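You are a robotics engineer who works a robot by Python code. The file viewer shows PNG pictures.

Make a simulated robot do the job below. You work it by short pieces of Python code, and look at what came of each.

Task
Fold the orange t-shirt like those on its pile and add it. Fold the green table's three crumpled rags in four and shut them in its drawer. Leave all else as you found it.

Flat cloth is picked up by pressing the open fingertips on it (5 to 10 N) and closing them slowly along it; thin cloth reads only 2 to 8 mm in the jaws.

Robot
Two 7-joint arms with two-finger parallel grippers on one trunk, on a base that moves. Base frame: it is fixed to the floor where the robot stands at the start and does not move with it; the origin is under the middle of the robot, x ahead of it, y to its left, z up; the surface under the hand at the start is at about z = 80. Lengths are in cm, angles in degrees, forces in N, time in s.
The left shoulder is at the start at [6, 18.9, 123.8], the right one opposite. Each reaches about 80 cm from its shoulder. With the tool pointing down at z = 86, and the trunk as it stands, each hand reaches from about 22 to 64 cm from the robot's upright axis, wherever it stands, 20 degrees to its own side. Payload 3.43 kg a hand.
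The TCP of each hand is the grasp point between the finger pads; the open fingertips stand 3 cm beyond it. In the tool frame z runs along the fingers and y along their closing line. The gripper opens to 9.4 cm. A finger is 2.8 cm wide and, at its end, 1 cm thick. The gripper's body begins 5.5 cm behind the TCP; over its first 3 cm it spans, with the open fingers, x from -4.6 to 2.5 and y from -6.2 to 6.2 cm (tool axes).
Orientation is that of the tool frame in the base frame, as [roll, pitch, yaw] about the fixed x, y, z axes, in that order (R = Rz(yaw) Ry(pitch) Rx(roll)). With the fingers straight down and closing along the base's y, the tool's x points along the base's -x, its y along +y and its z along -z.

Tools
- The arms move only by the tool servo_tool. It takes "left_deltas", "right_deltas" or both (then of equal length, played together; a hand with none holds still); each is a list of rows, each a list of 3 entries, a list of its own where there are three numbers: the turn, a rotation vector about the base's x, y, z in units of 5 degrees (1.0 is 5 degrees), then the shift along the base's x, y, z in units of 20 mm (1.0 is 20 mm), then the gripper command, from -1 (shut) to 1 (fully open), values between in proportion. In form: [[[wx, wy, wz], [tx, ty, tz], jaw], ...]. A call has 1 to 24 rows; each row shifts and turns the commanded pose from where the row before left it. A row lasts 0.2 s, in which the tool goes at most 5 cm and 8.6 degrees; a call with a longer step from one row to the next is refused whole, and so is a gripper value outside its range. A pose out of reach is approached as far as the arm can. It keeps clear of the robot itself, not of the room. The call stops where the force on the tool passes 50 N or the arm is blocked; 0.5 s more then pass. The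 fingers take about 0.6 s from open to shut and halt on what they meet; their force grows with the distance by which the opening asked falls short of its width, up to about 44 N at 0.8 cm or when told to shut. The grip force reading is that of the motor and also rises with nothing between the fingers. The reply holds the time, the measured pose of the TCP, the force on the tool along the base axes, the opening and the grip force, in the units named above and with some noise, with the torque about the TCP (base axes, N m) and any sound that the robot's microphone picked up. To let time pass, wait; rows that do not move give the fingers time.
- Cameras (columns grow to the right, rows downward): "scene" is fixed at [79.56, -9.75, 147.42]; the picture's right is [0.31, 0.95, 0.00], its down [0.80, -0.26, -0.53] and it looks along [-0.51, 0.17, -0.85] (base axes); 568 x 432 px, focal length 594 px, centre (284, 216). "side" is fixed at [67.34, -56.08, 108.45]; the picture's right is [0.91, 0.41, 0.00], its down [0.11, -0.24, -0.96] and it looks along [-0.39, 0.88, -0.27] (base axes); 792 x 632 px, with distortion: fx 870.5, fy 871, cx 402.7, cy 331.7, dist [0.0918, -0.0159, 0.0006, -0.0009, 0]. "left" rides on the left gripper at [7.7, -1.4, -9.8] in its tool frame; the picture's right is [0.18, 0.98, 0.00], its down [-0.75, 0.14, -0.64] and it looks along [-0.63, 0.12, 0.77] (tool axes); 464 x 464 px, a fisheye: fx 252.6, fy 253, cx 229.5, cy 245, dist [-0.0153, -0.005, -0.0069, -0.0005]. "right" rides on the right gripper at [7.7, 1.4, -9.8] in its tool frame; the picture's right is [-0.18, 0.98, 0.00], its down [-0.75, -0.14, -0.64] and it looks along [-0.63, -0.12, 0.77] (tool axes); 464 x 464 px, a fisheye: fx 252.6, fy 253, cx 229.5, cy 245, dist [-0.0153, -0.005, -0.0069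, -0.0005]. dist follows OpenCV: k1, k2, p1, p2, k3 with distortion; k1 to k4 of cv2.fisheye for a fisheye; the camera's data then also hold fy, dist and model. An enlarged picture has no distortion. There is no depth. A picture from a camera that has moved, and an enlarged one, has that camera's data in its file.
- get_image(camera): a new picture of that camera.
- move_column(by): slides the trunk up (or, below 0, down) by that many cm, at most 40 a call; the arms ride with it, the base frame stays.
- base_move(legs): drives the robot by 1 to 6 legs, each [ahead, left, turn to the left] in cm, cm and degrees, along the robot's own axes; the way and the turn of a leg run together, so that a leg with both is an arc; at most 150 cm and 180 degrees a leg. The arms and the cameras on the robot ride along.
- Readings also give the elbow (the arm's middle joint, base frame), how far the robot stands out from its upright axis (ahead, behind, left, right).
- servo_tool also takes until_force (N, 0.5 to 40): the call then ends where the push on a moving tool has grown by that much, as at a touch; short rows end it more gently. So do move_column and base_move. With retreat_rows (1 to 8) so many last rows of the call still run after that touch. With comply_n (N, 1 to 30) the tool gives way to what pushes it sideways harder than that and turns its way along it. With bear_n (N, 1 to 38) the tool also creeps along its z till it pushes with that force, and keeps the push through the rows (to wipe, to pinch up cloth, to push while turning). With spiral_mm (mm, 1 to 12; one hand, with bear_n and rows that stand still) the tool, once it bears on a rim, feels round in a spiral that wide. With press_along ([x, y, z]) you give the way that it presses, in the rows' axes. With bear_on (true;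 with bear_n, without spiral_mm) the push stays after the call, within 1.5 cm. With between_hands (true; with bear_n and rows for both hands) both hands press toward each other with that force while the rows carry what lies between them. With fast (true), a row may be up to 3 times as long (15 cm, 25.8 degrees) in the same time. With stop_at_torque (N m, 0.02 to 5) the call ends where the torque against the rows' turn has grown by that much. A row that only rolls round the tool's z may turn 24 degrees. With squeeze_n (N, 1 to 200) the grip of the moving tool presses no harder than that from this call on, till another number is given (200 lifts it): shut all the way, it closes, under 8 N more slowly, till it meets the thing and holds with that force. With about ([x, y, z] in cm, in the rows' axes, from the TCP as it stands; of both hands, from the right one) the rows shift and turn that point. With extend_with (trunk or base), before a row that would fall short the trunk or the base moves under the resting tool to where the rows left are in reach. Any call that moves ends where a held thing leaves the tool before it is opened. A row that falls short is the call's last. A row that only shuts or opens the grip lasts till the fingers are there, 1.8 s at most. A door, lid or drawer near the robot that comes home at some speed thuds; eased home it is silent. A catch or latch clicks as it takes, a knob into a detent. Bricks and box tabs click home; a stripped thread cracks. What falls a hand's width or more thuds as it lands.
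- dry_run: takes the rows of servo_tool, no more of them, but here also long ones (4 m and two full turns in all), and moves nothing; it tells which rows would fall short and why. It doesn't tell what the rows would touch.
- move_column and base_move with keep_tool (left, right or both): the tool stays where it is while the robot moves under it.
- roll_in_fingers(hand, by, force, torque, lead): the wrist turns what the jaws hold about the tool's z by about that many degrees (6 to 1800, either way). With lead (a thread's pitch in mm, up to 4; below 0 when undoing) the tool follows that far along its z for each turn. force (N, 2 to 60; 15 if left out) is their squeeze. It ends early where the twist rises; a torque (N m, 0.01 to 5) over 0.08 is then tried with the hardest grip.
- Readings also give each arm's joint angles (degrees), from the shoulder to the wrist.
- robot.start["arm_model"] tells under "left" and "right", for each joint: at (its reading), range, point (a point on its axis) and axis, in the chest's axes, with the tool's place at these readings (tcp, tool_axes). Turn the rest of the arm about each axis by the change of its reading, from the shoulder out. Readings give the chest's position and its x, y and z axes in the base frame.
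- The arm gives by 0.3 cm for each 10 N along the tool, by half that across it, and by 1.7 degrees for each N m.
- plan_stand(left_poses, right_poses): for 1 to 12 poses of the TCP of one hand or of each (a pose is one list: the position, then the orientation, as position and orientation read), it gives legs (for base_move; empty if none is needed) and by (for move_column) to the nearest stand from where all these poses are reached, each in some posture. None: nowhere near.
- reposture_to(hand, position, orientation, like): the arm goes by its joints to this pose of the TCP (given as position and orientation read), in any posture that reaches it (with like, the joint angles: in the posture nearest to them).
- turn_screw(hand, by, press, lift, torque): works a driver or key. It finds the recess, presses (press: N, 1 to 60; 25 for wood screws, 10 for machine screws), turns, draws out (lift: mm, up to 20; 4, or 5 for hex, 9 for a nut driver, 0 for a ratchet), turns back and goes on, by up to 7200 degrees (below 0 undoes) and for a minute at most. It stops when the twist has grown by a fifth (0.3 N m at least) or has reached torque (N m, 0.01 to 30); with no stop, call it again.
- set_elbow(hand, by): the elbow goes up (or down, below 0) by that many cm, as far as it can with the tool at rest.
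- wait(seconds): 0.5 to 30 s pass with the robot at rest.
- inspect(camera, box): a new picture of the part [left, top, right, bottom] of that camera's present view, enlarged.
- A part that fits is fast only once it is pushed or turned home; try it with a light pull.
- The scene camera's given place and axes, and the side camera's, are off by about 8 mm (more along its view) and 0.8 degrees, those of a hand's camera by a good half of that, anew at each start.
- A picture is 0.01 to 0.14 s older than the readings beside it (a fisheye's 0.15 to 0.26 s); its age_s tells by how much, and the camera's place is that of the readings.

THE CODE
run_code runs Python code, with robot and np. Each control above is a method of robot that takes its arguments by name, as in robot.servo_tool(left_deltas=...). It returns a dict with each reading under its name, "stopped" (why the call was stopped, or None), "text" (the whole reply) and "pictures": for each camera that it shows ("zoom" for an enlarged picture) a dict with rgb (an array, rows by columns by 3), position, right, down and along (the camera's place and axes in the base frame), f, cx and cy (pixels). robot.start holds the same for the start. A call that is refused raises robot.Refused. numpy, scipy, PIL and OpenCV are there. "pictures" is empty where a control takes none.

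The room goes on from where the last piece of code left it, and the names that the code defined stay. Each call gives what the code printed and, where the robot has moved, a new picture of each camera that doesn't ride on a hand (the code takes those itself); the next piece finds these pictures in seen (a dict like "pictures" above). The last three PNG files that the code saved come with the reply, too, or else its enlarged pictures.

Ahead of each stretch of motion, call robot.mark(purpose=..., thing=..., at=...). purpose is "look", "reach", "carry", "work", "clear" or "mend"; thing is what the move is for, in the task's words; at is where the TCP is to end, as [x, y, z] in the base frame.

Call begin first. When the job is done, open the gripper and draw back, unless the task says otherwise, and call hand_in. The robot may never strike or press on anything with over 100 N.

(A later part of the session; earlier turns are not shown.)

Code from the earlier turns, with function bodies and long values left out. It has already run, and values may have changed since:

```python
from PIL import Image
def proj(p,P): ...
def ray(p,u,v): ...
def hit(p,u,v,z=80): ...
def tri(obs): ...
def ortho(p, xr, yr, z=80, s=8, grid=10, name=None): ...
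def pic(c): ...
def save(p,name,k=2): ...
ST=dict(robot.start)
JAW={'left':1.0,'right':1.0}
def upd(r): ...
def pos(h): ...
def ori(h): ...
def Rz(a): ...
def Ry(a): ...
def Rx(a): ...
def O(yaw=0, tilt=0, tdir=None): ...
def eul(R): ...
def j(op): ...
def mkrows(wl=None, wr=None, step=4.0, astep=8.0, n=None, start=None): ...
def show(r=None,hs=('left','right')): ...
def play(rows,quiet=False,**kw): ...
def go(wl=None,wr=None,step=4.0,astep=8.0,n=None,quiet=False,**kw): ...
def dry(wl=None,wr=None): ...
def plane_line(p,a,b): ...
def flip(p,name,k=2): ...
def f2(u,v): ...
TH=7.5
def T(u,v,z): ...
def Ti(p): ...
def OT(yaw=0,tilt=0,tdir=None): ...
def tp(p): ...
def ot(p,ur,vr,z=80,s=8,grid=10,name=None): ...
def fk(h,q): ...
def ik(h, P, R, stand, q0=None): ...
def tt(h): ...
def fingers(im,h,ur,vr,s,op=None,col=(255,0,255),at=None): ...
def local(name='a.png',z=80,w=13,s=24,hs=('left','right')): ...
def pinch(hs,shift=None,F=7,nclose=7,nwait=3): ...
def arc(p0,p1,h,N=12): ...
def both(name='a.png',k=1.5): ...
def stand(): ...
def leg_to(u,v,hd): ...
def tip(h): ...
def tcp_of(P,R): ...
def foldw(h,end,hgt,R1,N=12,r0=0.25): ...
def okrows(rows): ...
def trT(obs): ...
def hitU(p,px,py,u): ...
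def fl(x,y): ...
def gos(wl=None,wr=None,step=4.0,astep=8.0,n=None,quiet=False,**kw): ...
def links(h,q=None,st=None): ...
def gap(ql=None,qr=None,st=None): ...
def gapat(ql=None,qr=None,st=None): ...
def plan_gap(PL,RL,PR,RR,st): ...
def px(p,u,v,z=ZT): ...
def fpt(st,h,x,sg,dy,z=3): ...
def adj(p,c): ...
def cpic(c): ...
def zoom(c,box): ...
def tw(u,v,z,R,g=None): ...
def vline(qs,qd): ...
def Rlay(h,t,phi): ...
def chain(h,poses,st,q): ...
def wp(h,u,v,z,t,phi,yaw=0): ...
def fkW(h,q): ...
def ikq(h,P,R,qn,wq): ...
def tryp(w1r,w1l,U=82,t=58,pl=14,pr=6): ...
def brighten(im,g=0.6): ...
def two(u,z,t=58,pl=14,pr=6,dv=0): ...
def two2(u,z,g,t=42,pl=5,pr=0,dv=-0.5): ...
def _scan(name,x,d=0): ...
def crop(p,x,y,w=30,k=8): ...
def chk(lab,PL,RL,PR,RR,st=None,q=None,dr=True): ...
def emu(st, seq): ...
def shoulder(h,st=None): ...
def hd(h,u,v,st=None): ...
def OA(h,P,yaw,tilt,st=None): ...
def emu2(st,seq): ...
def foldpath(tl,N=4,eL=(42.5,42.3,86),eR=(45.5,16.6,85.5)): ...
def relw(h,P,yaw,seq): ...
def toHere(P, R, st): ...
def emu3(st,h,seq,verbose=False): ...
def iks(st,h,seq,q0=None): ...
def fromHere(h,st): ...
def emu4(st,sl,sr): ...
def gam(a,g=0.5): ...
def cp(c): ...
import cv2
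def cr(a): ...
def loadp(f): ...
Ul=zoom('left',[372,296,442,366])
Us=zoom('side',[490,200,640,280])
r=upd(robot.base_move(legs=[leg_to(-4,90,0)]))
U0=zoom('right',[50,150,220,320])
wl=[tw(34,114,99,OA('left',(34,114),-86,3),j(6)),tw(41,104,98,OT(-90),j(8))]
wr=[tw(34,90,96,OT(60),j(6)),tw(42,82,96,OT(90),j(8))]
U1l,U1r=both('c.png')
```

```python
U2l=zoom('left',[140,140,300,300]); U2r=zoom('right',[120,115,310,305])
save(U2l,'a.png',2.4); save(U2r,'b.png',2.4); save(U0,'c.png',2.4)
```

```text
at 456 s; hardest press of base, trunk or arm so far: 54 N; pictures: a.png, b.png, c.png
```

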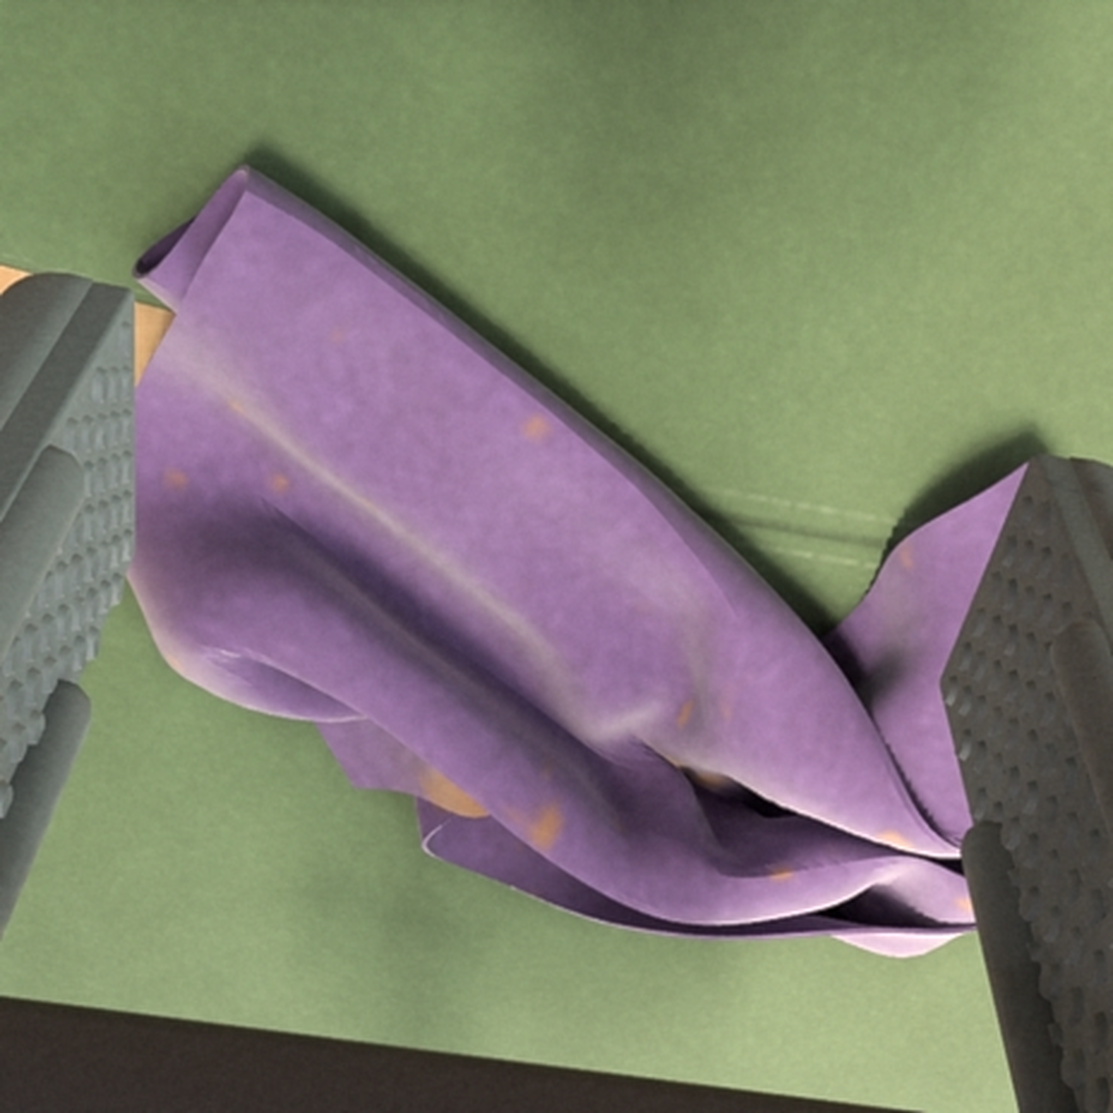

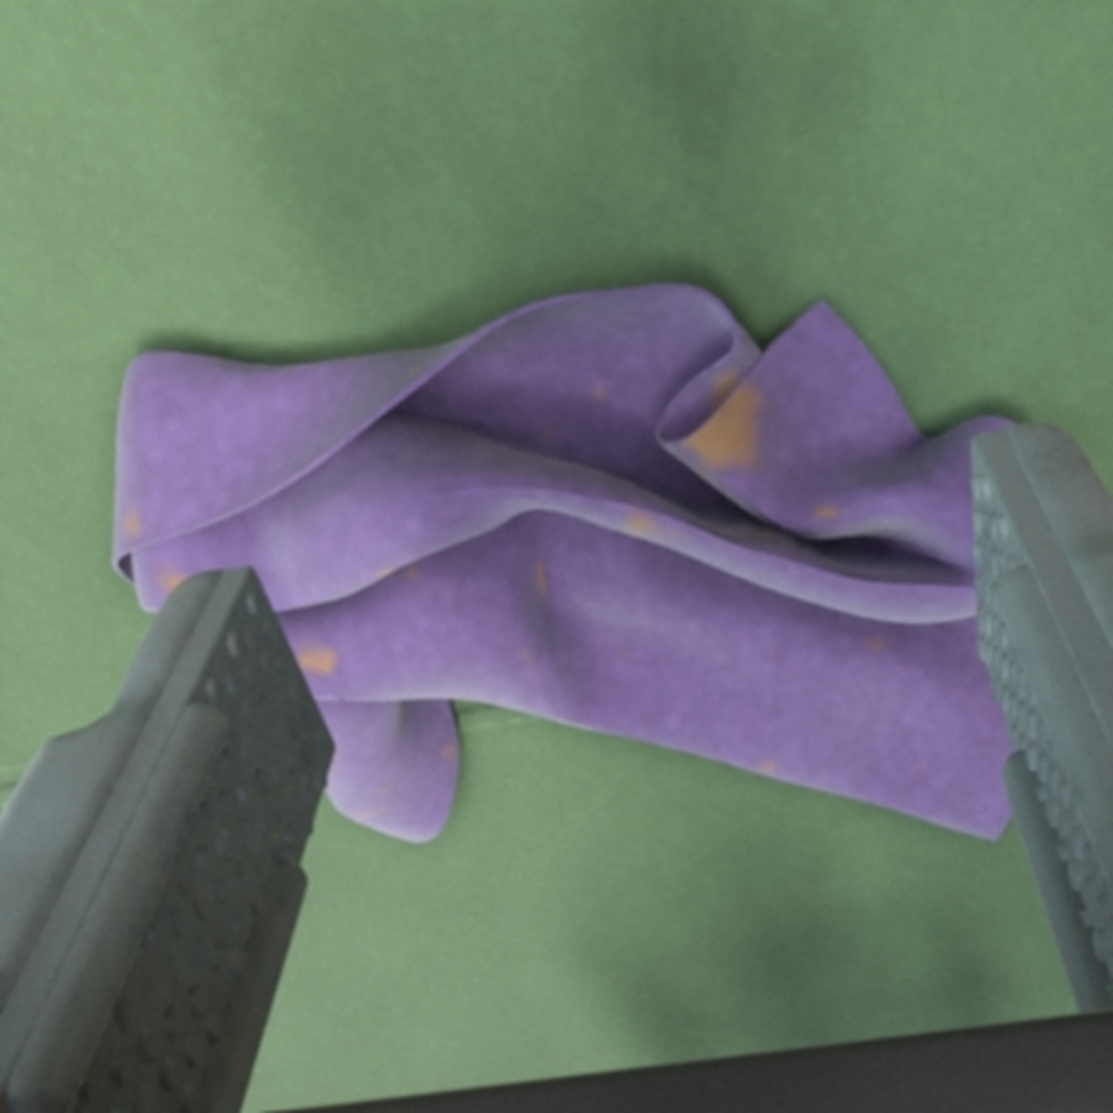

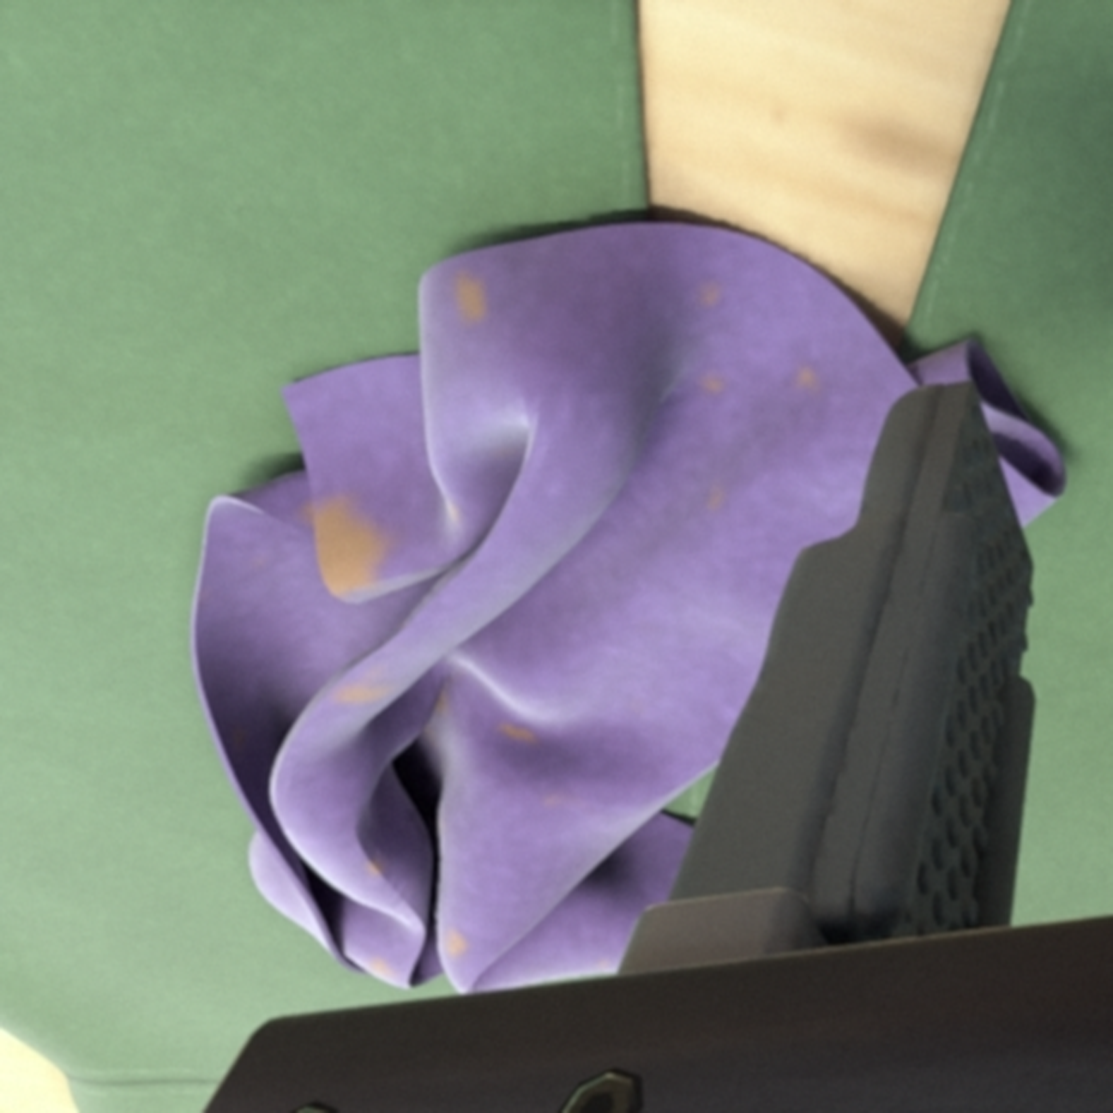

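```python
k=1/2.4
def T3(nm,*obs):
    X,e=tri([(p,x*k,y*k) for p,x,y in obs]); print(nm,Ti(X).round(1),np.round(e,1)); return Ti(X)
T3('A',(U2r,822,298),(U0,283,388),(U2l,355,787))
T3('A r0',(U2r,822,298),(U0,283,388))
T3('ridge stain',(U2r,725,430),(U0,345,545),(U2l,450,795))
T3('ridge end',(U2r,660,437),(U0,345,600))
T3('wall start',(U2r,700,288),(U0,217,497),(U2l,425,848))
T3('stain main ridge',(U2r,640,522),(U0,362,692),(U2l,545,828))
T3('stain far',(U2r,318,660),(U0,455,943),(U2l,890,838))
T3('stain mid',(U2r,541,575),(U0,517,733),(U2l,684,713))
T3('stain side',(U2r,767,768),(U2l,535,427))
T3('top fold',(U2r,995,838),(U2l,245,190))
T3('C stain',(U2r,450,750),(U2l,905,555))
T3('C tip',(U2r,430,840),(U2l,1030,462))
T3('lobe stain',(U0,470,298),(U2l,178,660))
T3('s1',(U0,710,295),(U2l,175,480)); T3('s2',(U0,808,378),(U2l,235,406))
T3('crotch',(U0,905,343),(U2l,175,312))
print(Ti(U2l['position']),Ti(U2r['position']),Ti(U0['position']))
# shorts' corners: height
k=1/1.5
T3('shorts leg corner',(U1l,150,250),(U1r,1237-696,337)); 
```

```text
A [38.3 84.5 81.1] [0.3 0.2 0.5]
A r0 [38.6 84.3 81. ] [0. 0.]
ridge stain [40.7 86.2 82.8] [0.4 0.1 0.5]
ridge end [42.5 86.  82.8] [0.1 0.1]
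wall start [40.6 83.5 82. ] [0.6 0.3 0.9]
stain main ridge [42.8 87.2 84.6] [0.4 0.2 0.5]
stain far [50.4 88.8 85.2] [0.5 0.2 0.6]
stain mid [45.7 89.3 82.4] [0.4 0.2 0.5]
stain side [41.1 96.1 82.4] [0.4 0.4]
top fold [35.1 99.9 82.5] [0.2 0.2]
C stain [49.4 94.2 82. ] [0.4 0.4]
C tip [51.  97.1 82.3] [0.2 0.2]
lobe stain [33.9 89.1 83. ] [0.3 0.3]
s1 [33.5 92.7 81.4] [0.2 0.2]
s2 [34.7 94.7 81.4] [0.2 0.2]
crotch [33.5 96.4 81.2] [0.2 0.2]
[ 39.70146036 111.56235093 110.65      ] [ 40.5143678   74.29743873 108.75      ] [ 21.36139939  97.36474678 103.6       ]
shorts leg corner [24.4 97.4 80.4] [0.2 0.2]
at 456 s; hardest press of base, trunk or arm so far: 54 N; pictures: none, as the robot has not moved
```

```python
def mark(p,pts,name,k=2):
    im=cv2.resize(p['rgb'],None,fx=k,fy=k,interpolation=cv2.INTER_CUBIC).copy()
    for nm,P in pts.items():
        q=proj(p,T(*P)); c=(int(q[0]*k),int(q[1]*k)); cv2.circle(im,c,5,(255,255,0),1); cv2.putText(im,nm,(c[0]+6,c[1]-4),0,0.6,(255,255,0),1)
    Image.fromarray(im).save(name)
pts={'A':(38.6,84.3,81),'rid':(42.5,86,82.8),'tf':(35.1,99.9,82.5),'Ct':(51,97.1,82.3),'Cs':(49.4,94.2,82),'far':(50.4,88.8,85.2),'lobe':(33.9,89.1,83)}
mark(Ul,pts,'a.png',2.4)
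Us2=zoom('side',[570,215,640,270]); mark(Us2,pts,'b.png',1.5)
z=zoom('right',[150,215,215,280]); mark(z,pts,'c.png',2)
```

```text
at 456 s; hardest press of base, trunk or arm so far: 54 N; pictures: a.png, b.png, c.png
```

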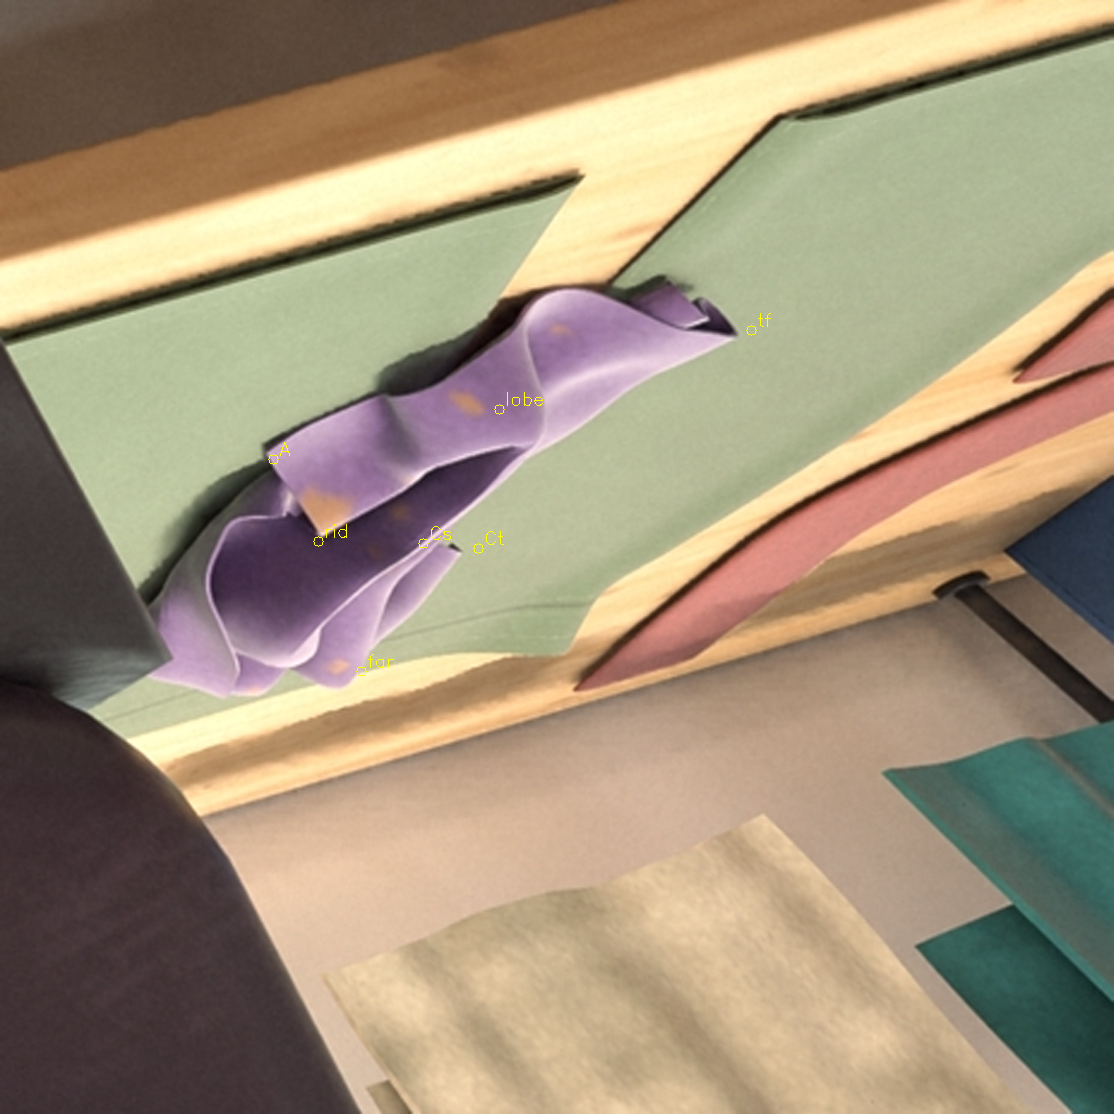

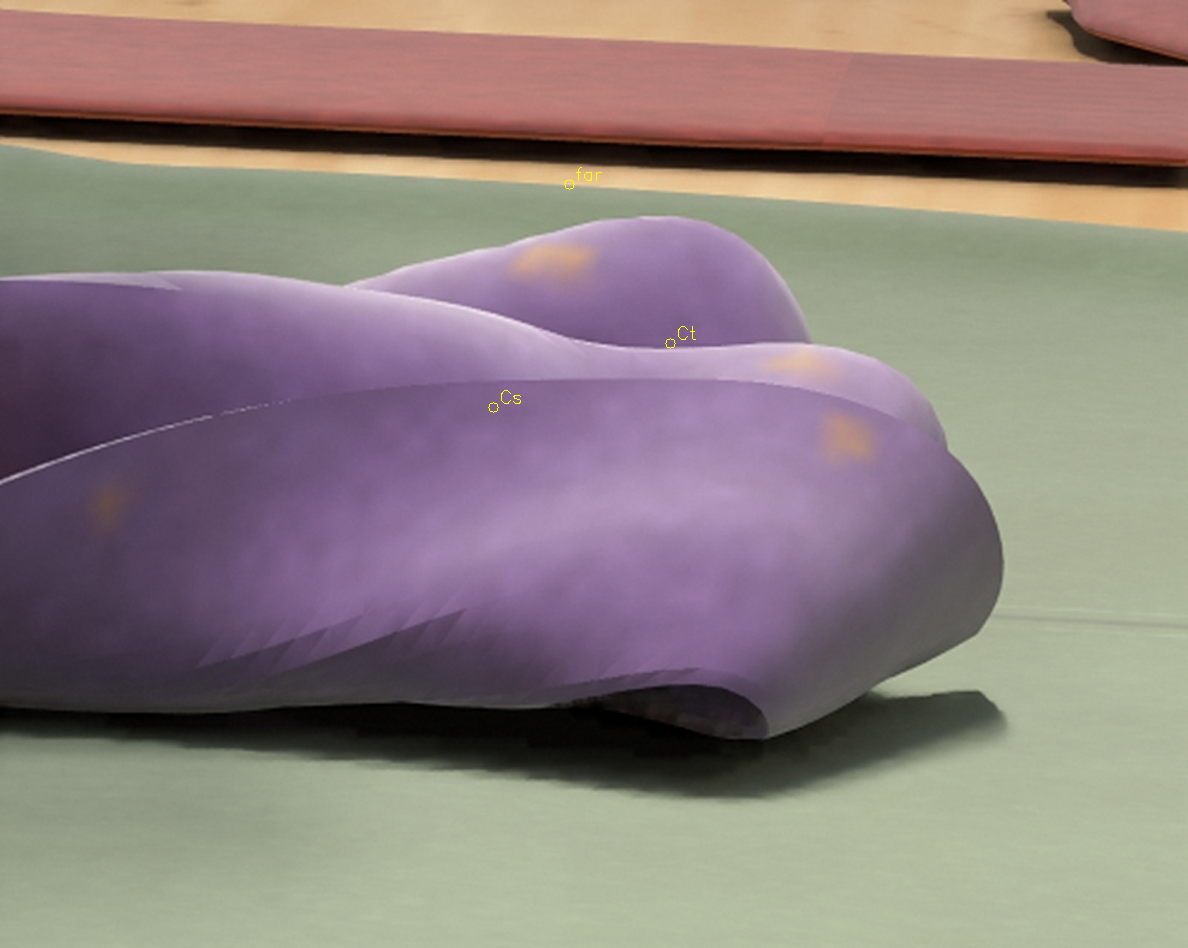

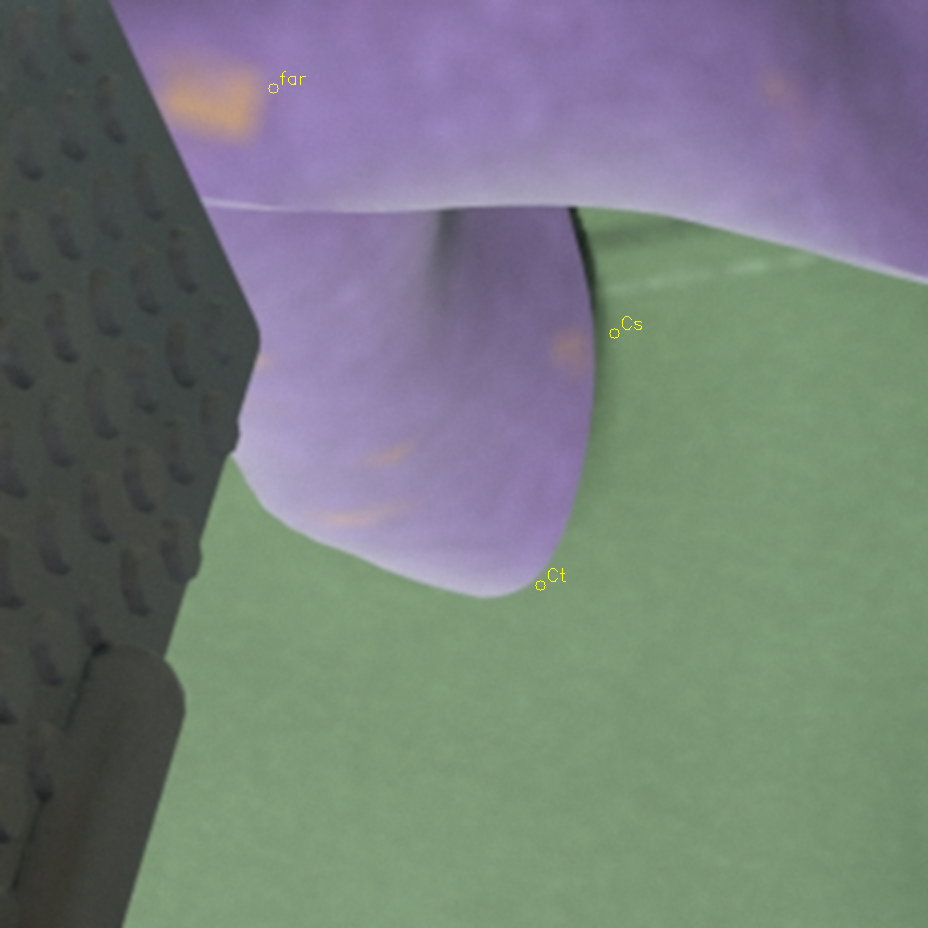

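```python
robot.mark(purpose='reach',thing='third crumpled rag (purple)',at=T(51,96.5,84.4).tolist())
gos([tw(51,97,88,OT(-90),j(6.5))],[tw(42,76,98,OT(90),j(6))],step=3); print(gap())
U3l=zoom('left',[150,110,310,270]); save(U3l,'a.png',2.2); local('b.png',z=82,w=11,s=34,hs=('left',))
```

```text
left [ 37.9 102.8  91.1] [180.   0.  98.] F [-1.1, 0.2, -0.1] op 6.47 g 0.0
right [ 31.8  81.  100.9] [180.   0. -82.] F [-0.3, 0.0, -0.4] op 6.03 g 0.0
stopped: None | t 458.0 base [-14.78, 89.3, 6.1] chest z 123.77
22.5
at 458 s; hardest press of base, trunk or arm so far: 54 N; pictures: scene, side, a.png, b.png
```

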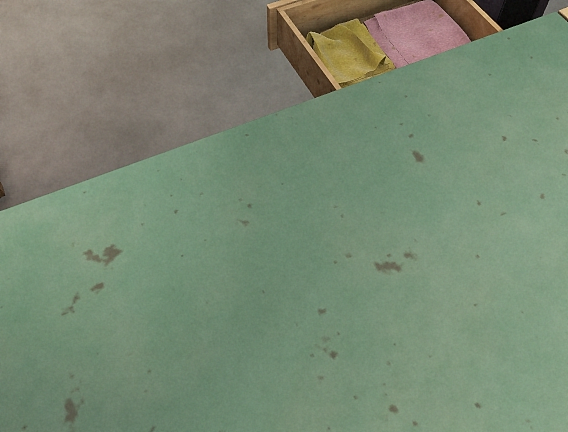

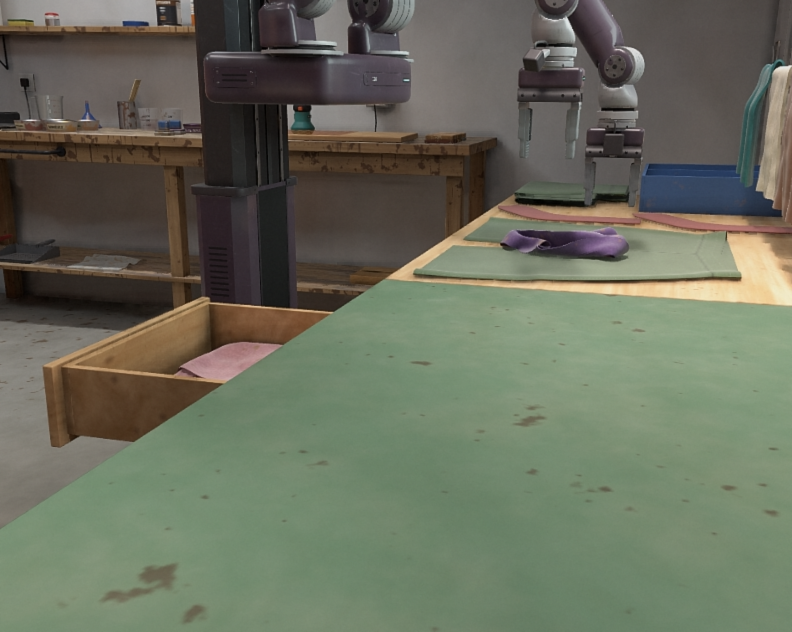

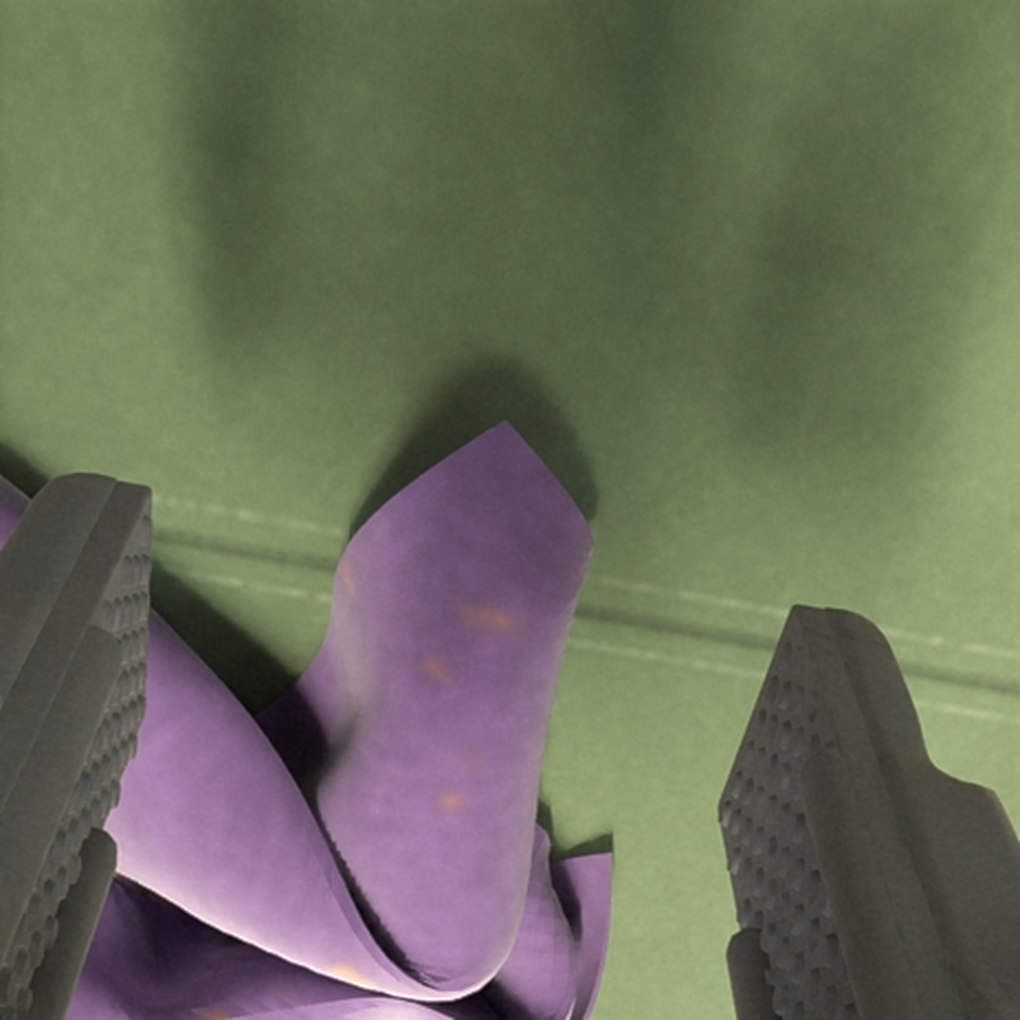

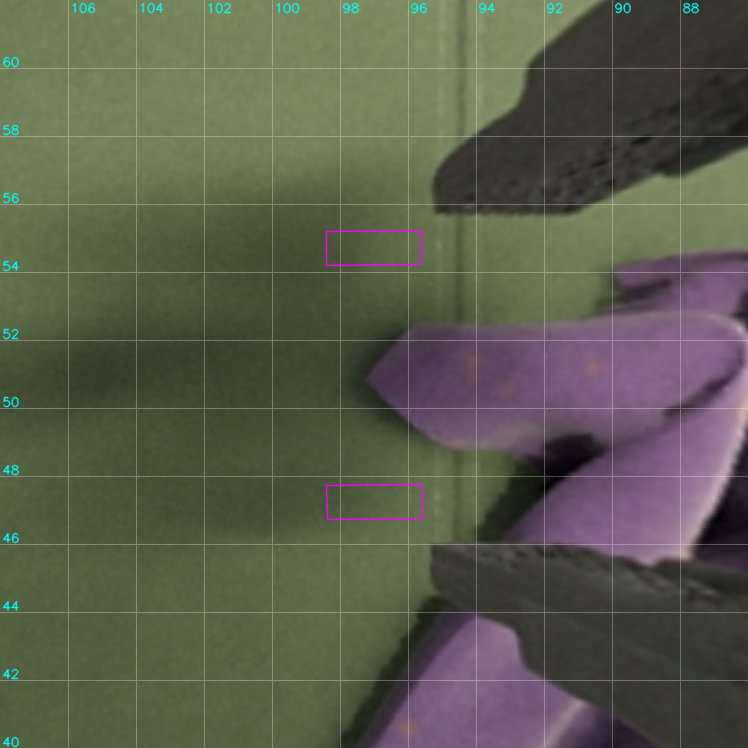

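```python
RL=OT(-90)
gos([tw(51.2,94.7,84.5,RL,j(5.0))],None,step=2)
r=gos([tw(51.2,94.6,81.35,RL,j(5.0))],None,step=1.0,until_force=3); print(Ti(tip('left')))
save(pic('left'),'a.png',1.5)
g0=JAW['left']
r=play({'left':[[[0,0,0],[0,0,0],float(g0+(-1-g0)*(k_+1)/4)] for k_ in range(4)]+[[[0,0,0],[0,0,0],-1.]]})
save(pic('left'),'b.png',1.5)
```

```text
left [ 38.4 100.6  87.5] [-180.    0.   97.] F [-1.2, 0.2, -0.1] op 5.03 g 0.0
stopped: None | t 459.1 base [-14.77, 89.3, 6.1] chest z 123.77
left [ 38.4 100.5  84.4] [-180.    0.   98.] F [-1.2, 0.0, -0.2] op 5.03 g 0.0
stopped: None | t 460.8 base [-14.78, 89.3, 6.1] chest z 123.77
[51.17684339 94.64388272 81.38000914]
left [ 38.4 100.5  84.4] [180.   0.  98.] F [-1.5, 0.0, 0.6] op 0.26 g 43.9
stopped: None | t 462.6 base [-14.78, 89.3, 6.1] chest z 123.77
at 463 s; hardest press of base, trunk or arm so far: 54 N; pictures: scene, side, a.png, b.png
```

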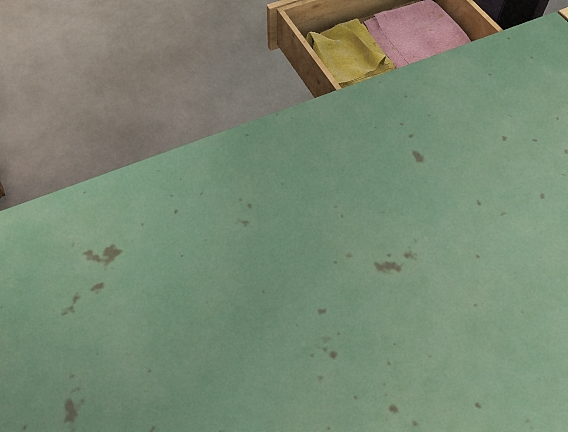

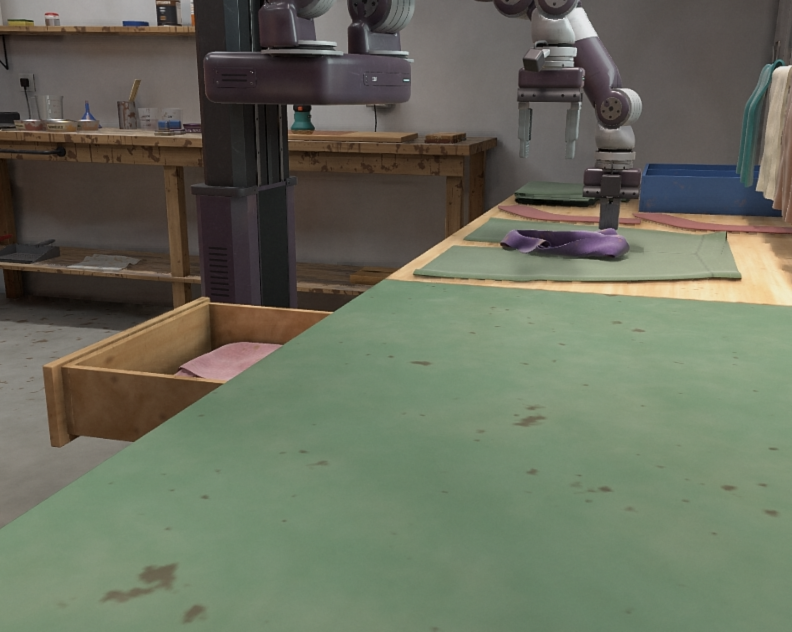

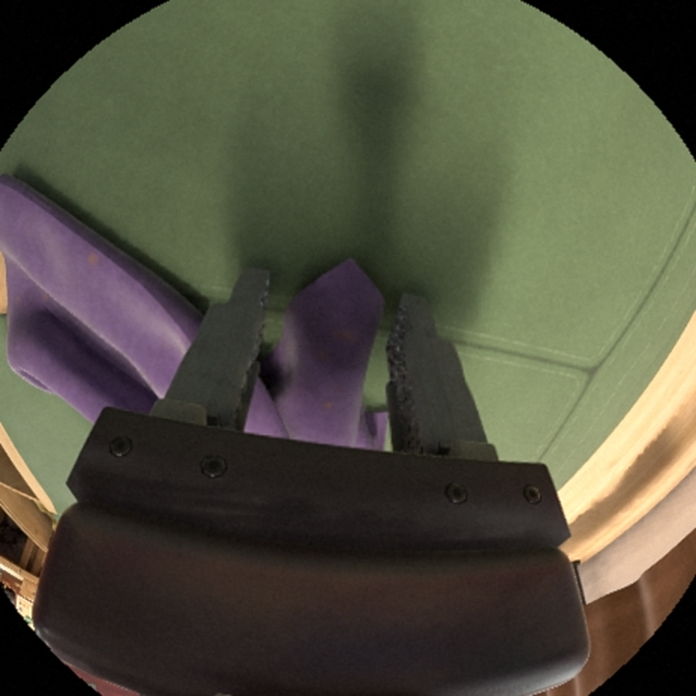

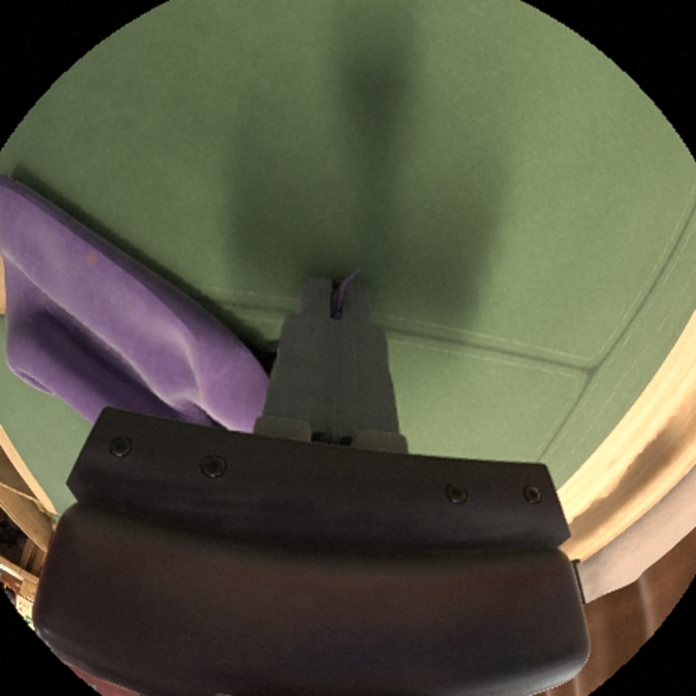

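```python
robot.mark(purpose='carry',thing='third crumpled rag (purple)',at=T(45,5,100).tolist())
gos([tw(50.5,95.5,86,RL,-1),tw(46,98,95,RL,-1),tw(41,100,104,RL,-1)],[tw(42,76,98,OT(90),j(6)),tw(41,75,98,OT(90),j(6)),tw(40,73,98,OT(90),j(6))],step=2,n=[3,4,4]); print(gap())
both('c.png'); save(zoom('side',[470,40,690,290]),'a.png',1.3)
```

```text
left [ 27.6 104.5 107. ] [180.  -0.  98.] F [-0.8, -0.1, -0.6] op 0.26 g 44.1
right [ 30.   77.6 101. ] [-180.   -0.  -82.] F [-0.3, 0.3, -0.4] op 6.03 g 0.0
stopped: None | t 465.9 base [-14.78, 89.3, 6.1] chest z 123.75
26.8
at 467 s; hardest press of base, trunk or arm so far: 54 N; pictures: scene, side, c.png, a.png
```

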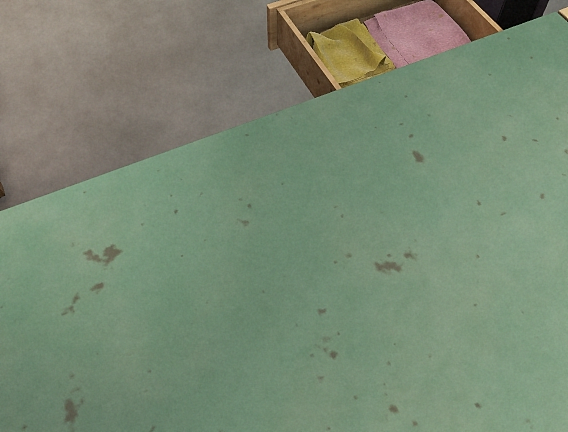

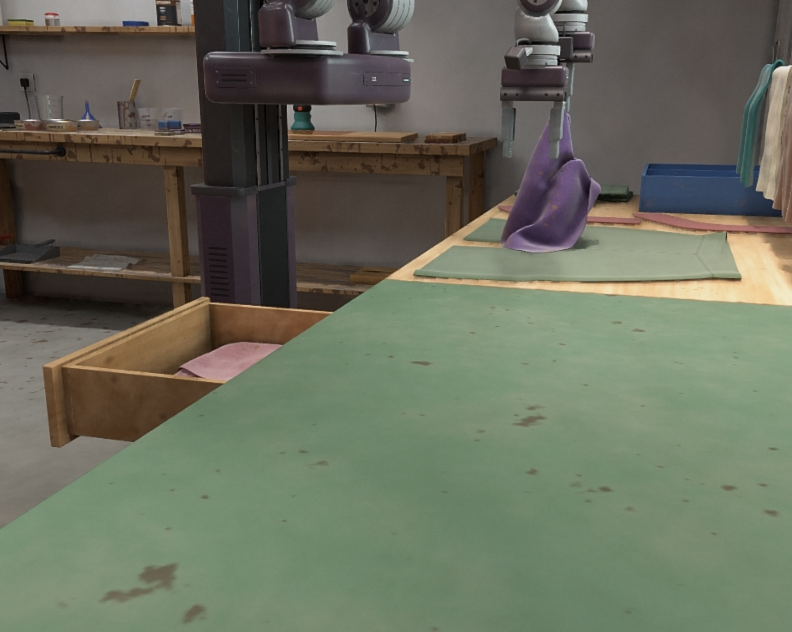

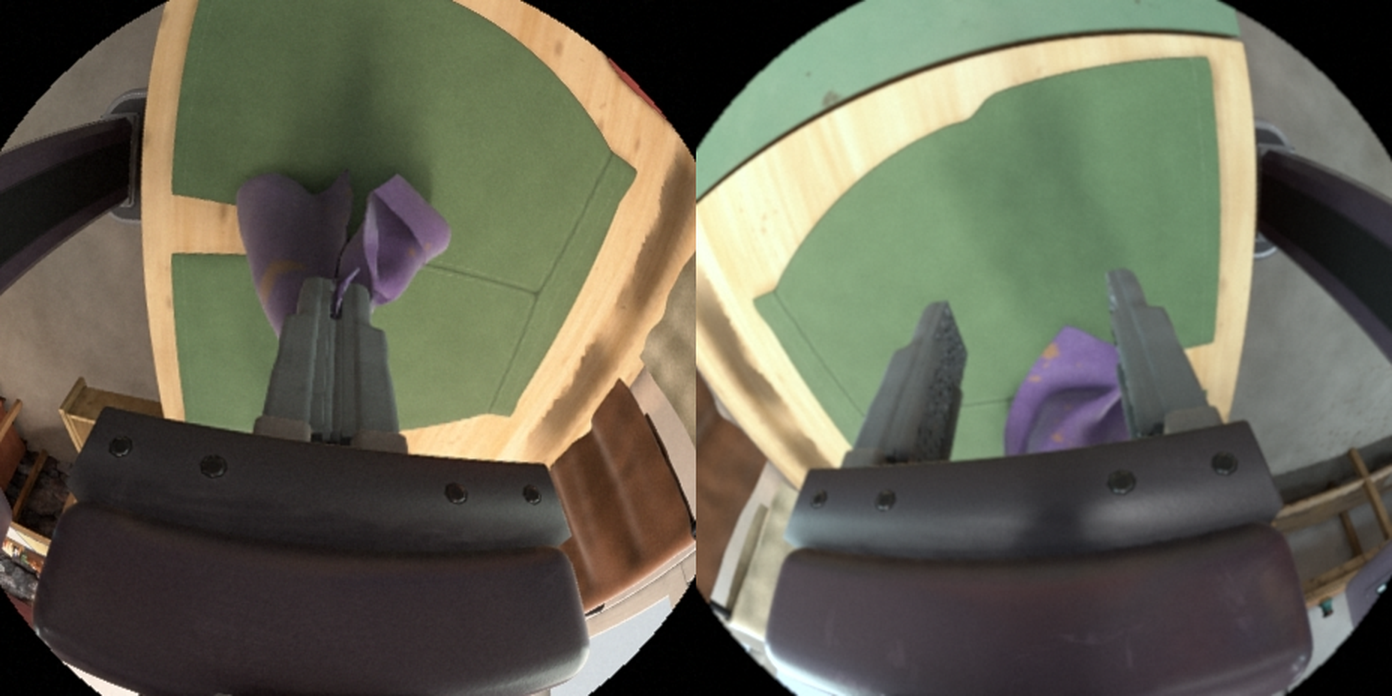

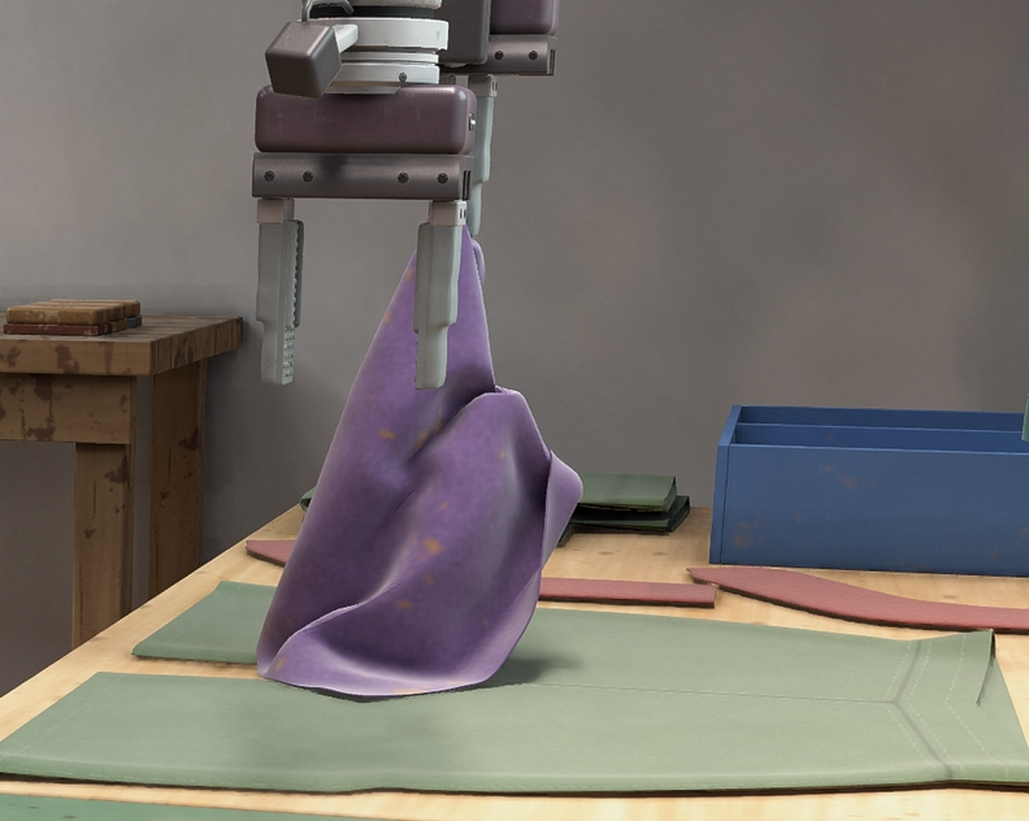

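```python
print(ST['trunk travel left (down, up)'])
r=upd(robot.move_column(by=15)); show(r)
both('c.png'); save(zoom('side',[450,0,700,290]),'a.png',1.3)
```

```text
[-81.2, 17.8]
left [ 27.7 104.5 121.9] [180.  -0.  98.] F [-1.2, 0.2, -0.6] op 0.26 g 44.1
right [ 30.2  77.6 115.9] [-180.   -0.  -82.] F [-0.3, 0.1, -0.4] op 6.03 g 0.1
stopped: None | t 470.1 base [-14.78, 89.3, 6.1] chest z 138.73
at 471 s; hardest press of base, trunk or arm so far: 54 N; pictures: scene, side, c.png, a.png
```

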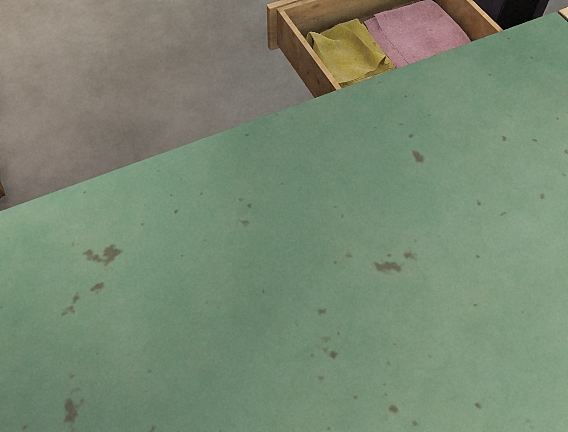

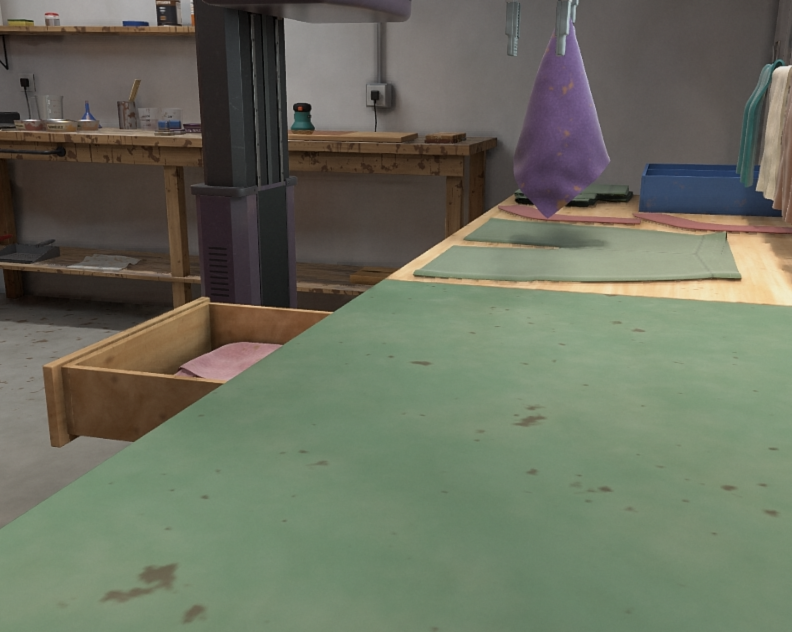

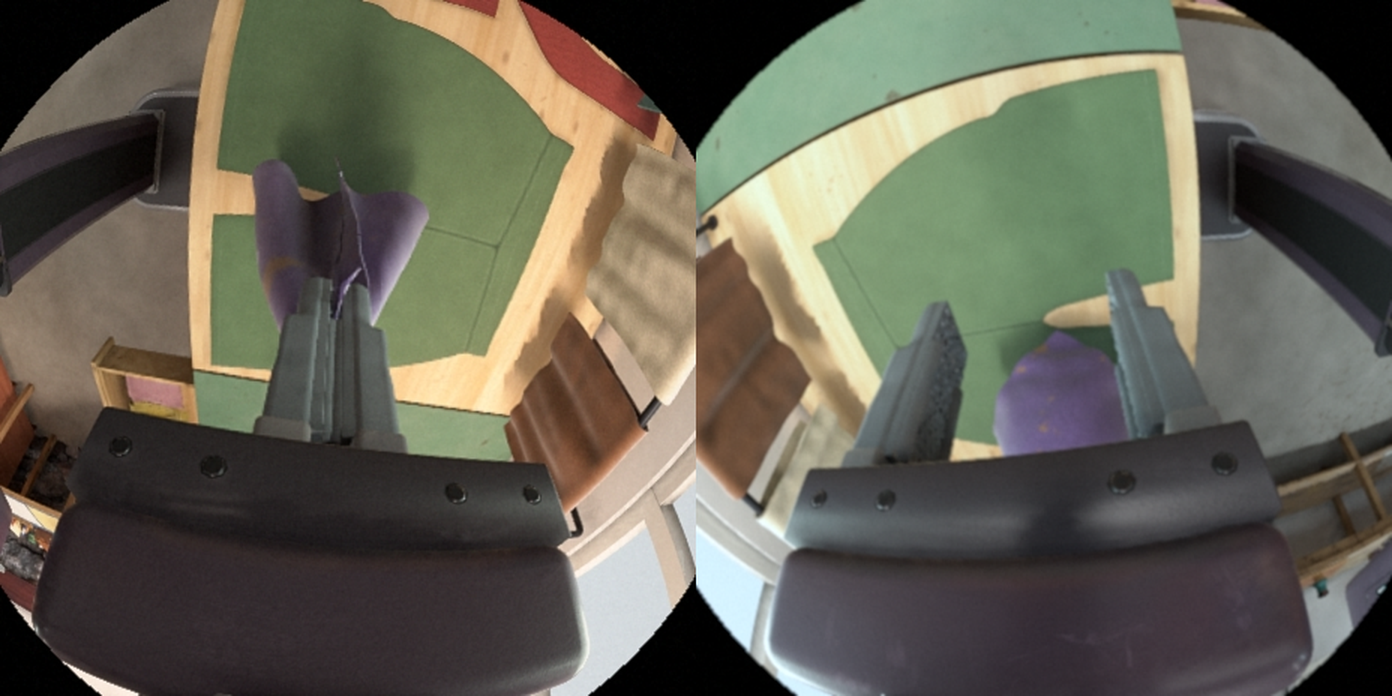

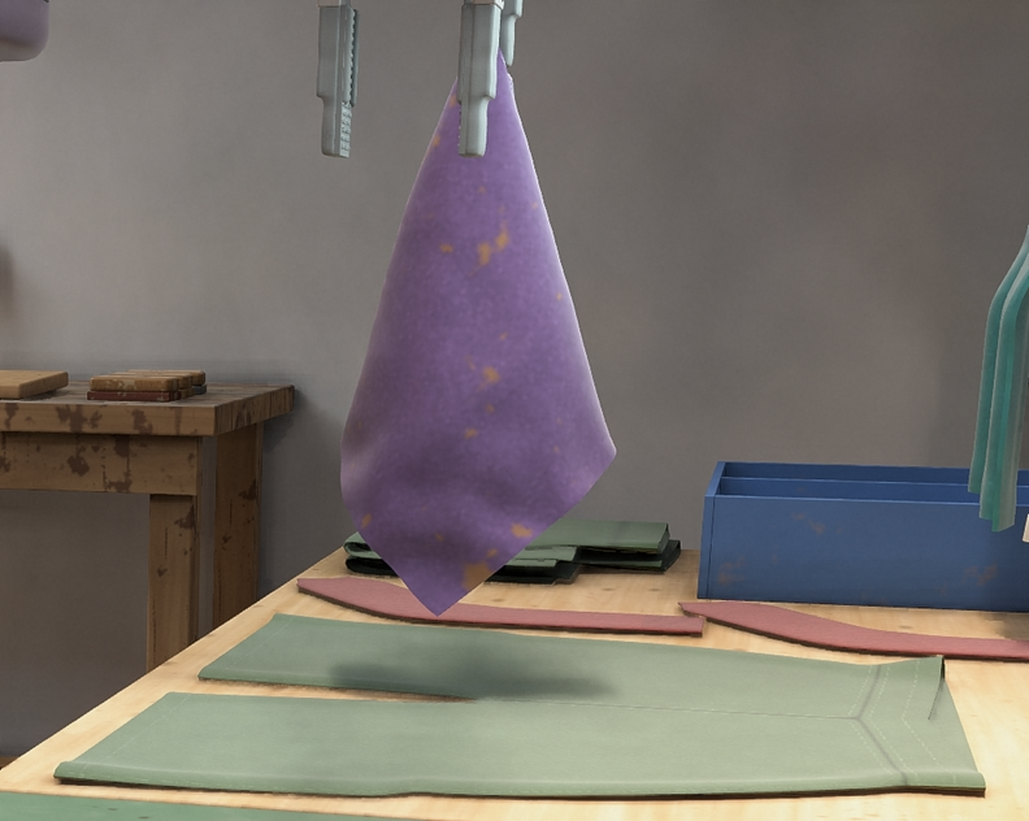

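```python
b=ST['robot x, y, heading']
l1=leg_to(-14,6,0)
d=T(7,-8,0)-T(-14,6,0); d=Rz(-TH).apply(d); l2=[float(d[0]),float(d[1]),0.0]
print(l1,l2)
robot.mark(purpose='carry',thing='third crumpled rag (purple)',at=T(45,5,122).tolist())
r=upd(robot.base_move(legs=[l1,l2])); show(r); print(stand(),Ti(tip('left')),Ti(tip('right')))
both('c.png')
```

```text
[-9.969949361683117, -84.5954207913445, 1.4000000000000004] [20.999999999999996, -14.0, 0.0]
left [ 50.6   8.4 122. ] [-180.   -0.   99.] F [-1.6, 0.1, -0.6] op 0.26 g 44.1
right [ 53.6 -18.4 116. ] [-180.   -0.  -81.] F [0.0, 0.0, -0.2] op 6.03 g 0.0
stopped: None | t 477.6 base [8.36, -7.67, 7.3] chest z 138.74
[  7.28734315  -8.69558105  -0.2        138.74      ] [ 51.26023417   1.72985325 118.96011423] [ 50.75861523 -25.26701877 112.98004112]
at 478 s; hardest press of base, trunk or arm so far: 54 N; pictures: scene, side, c.png
```

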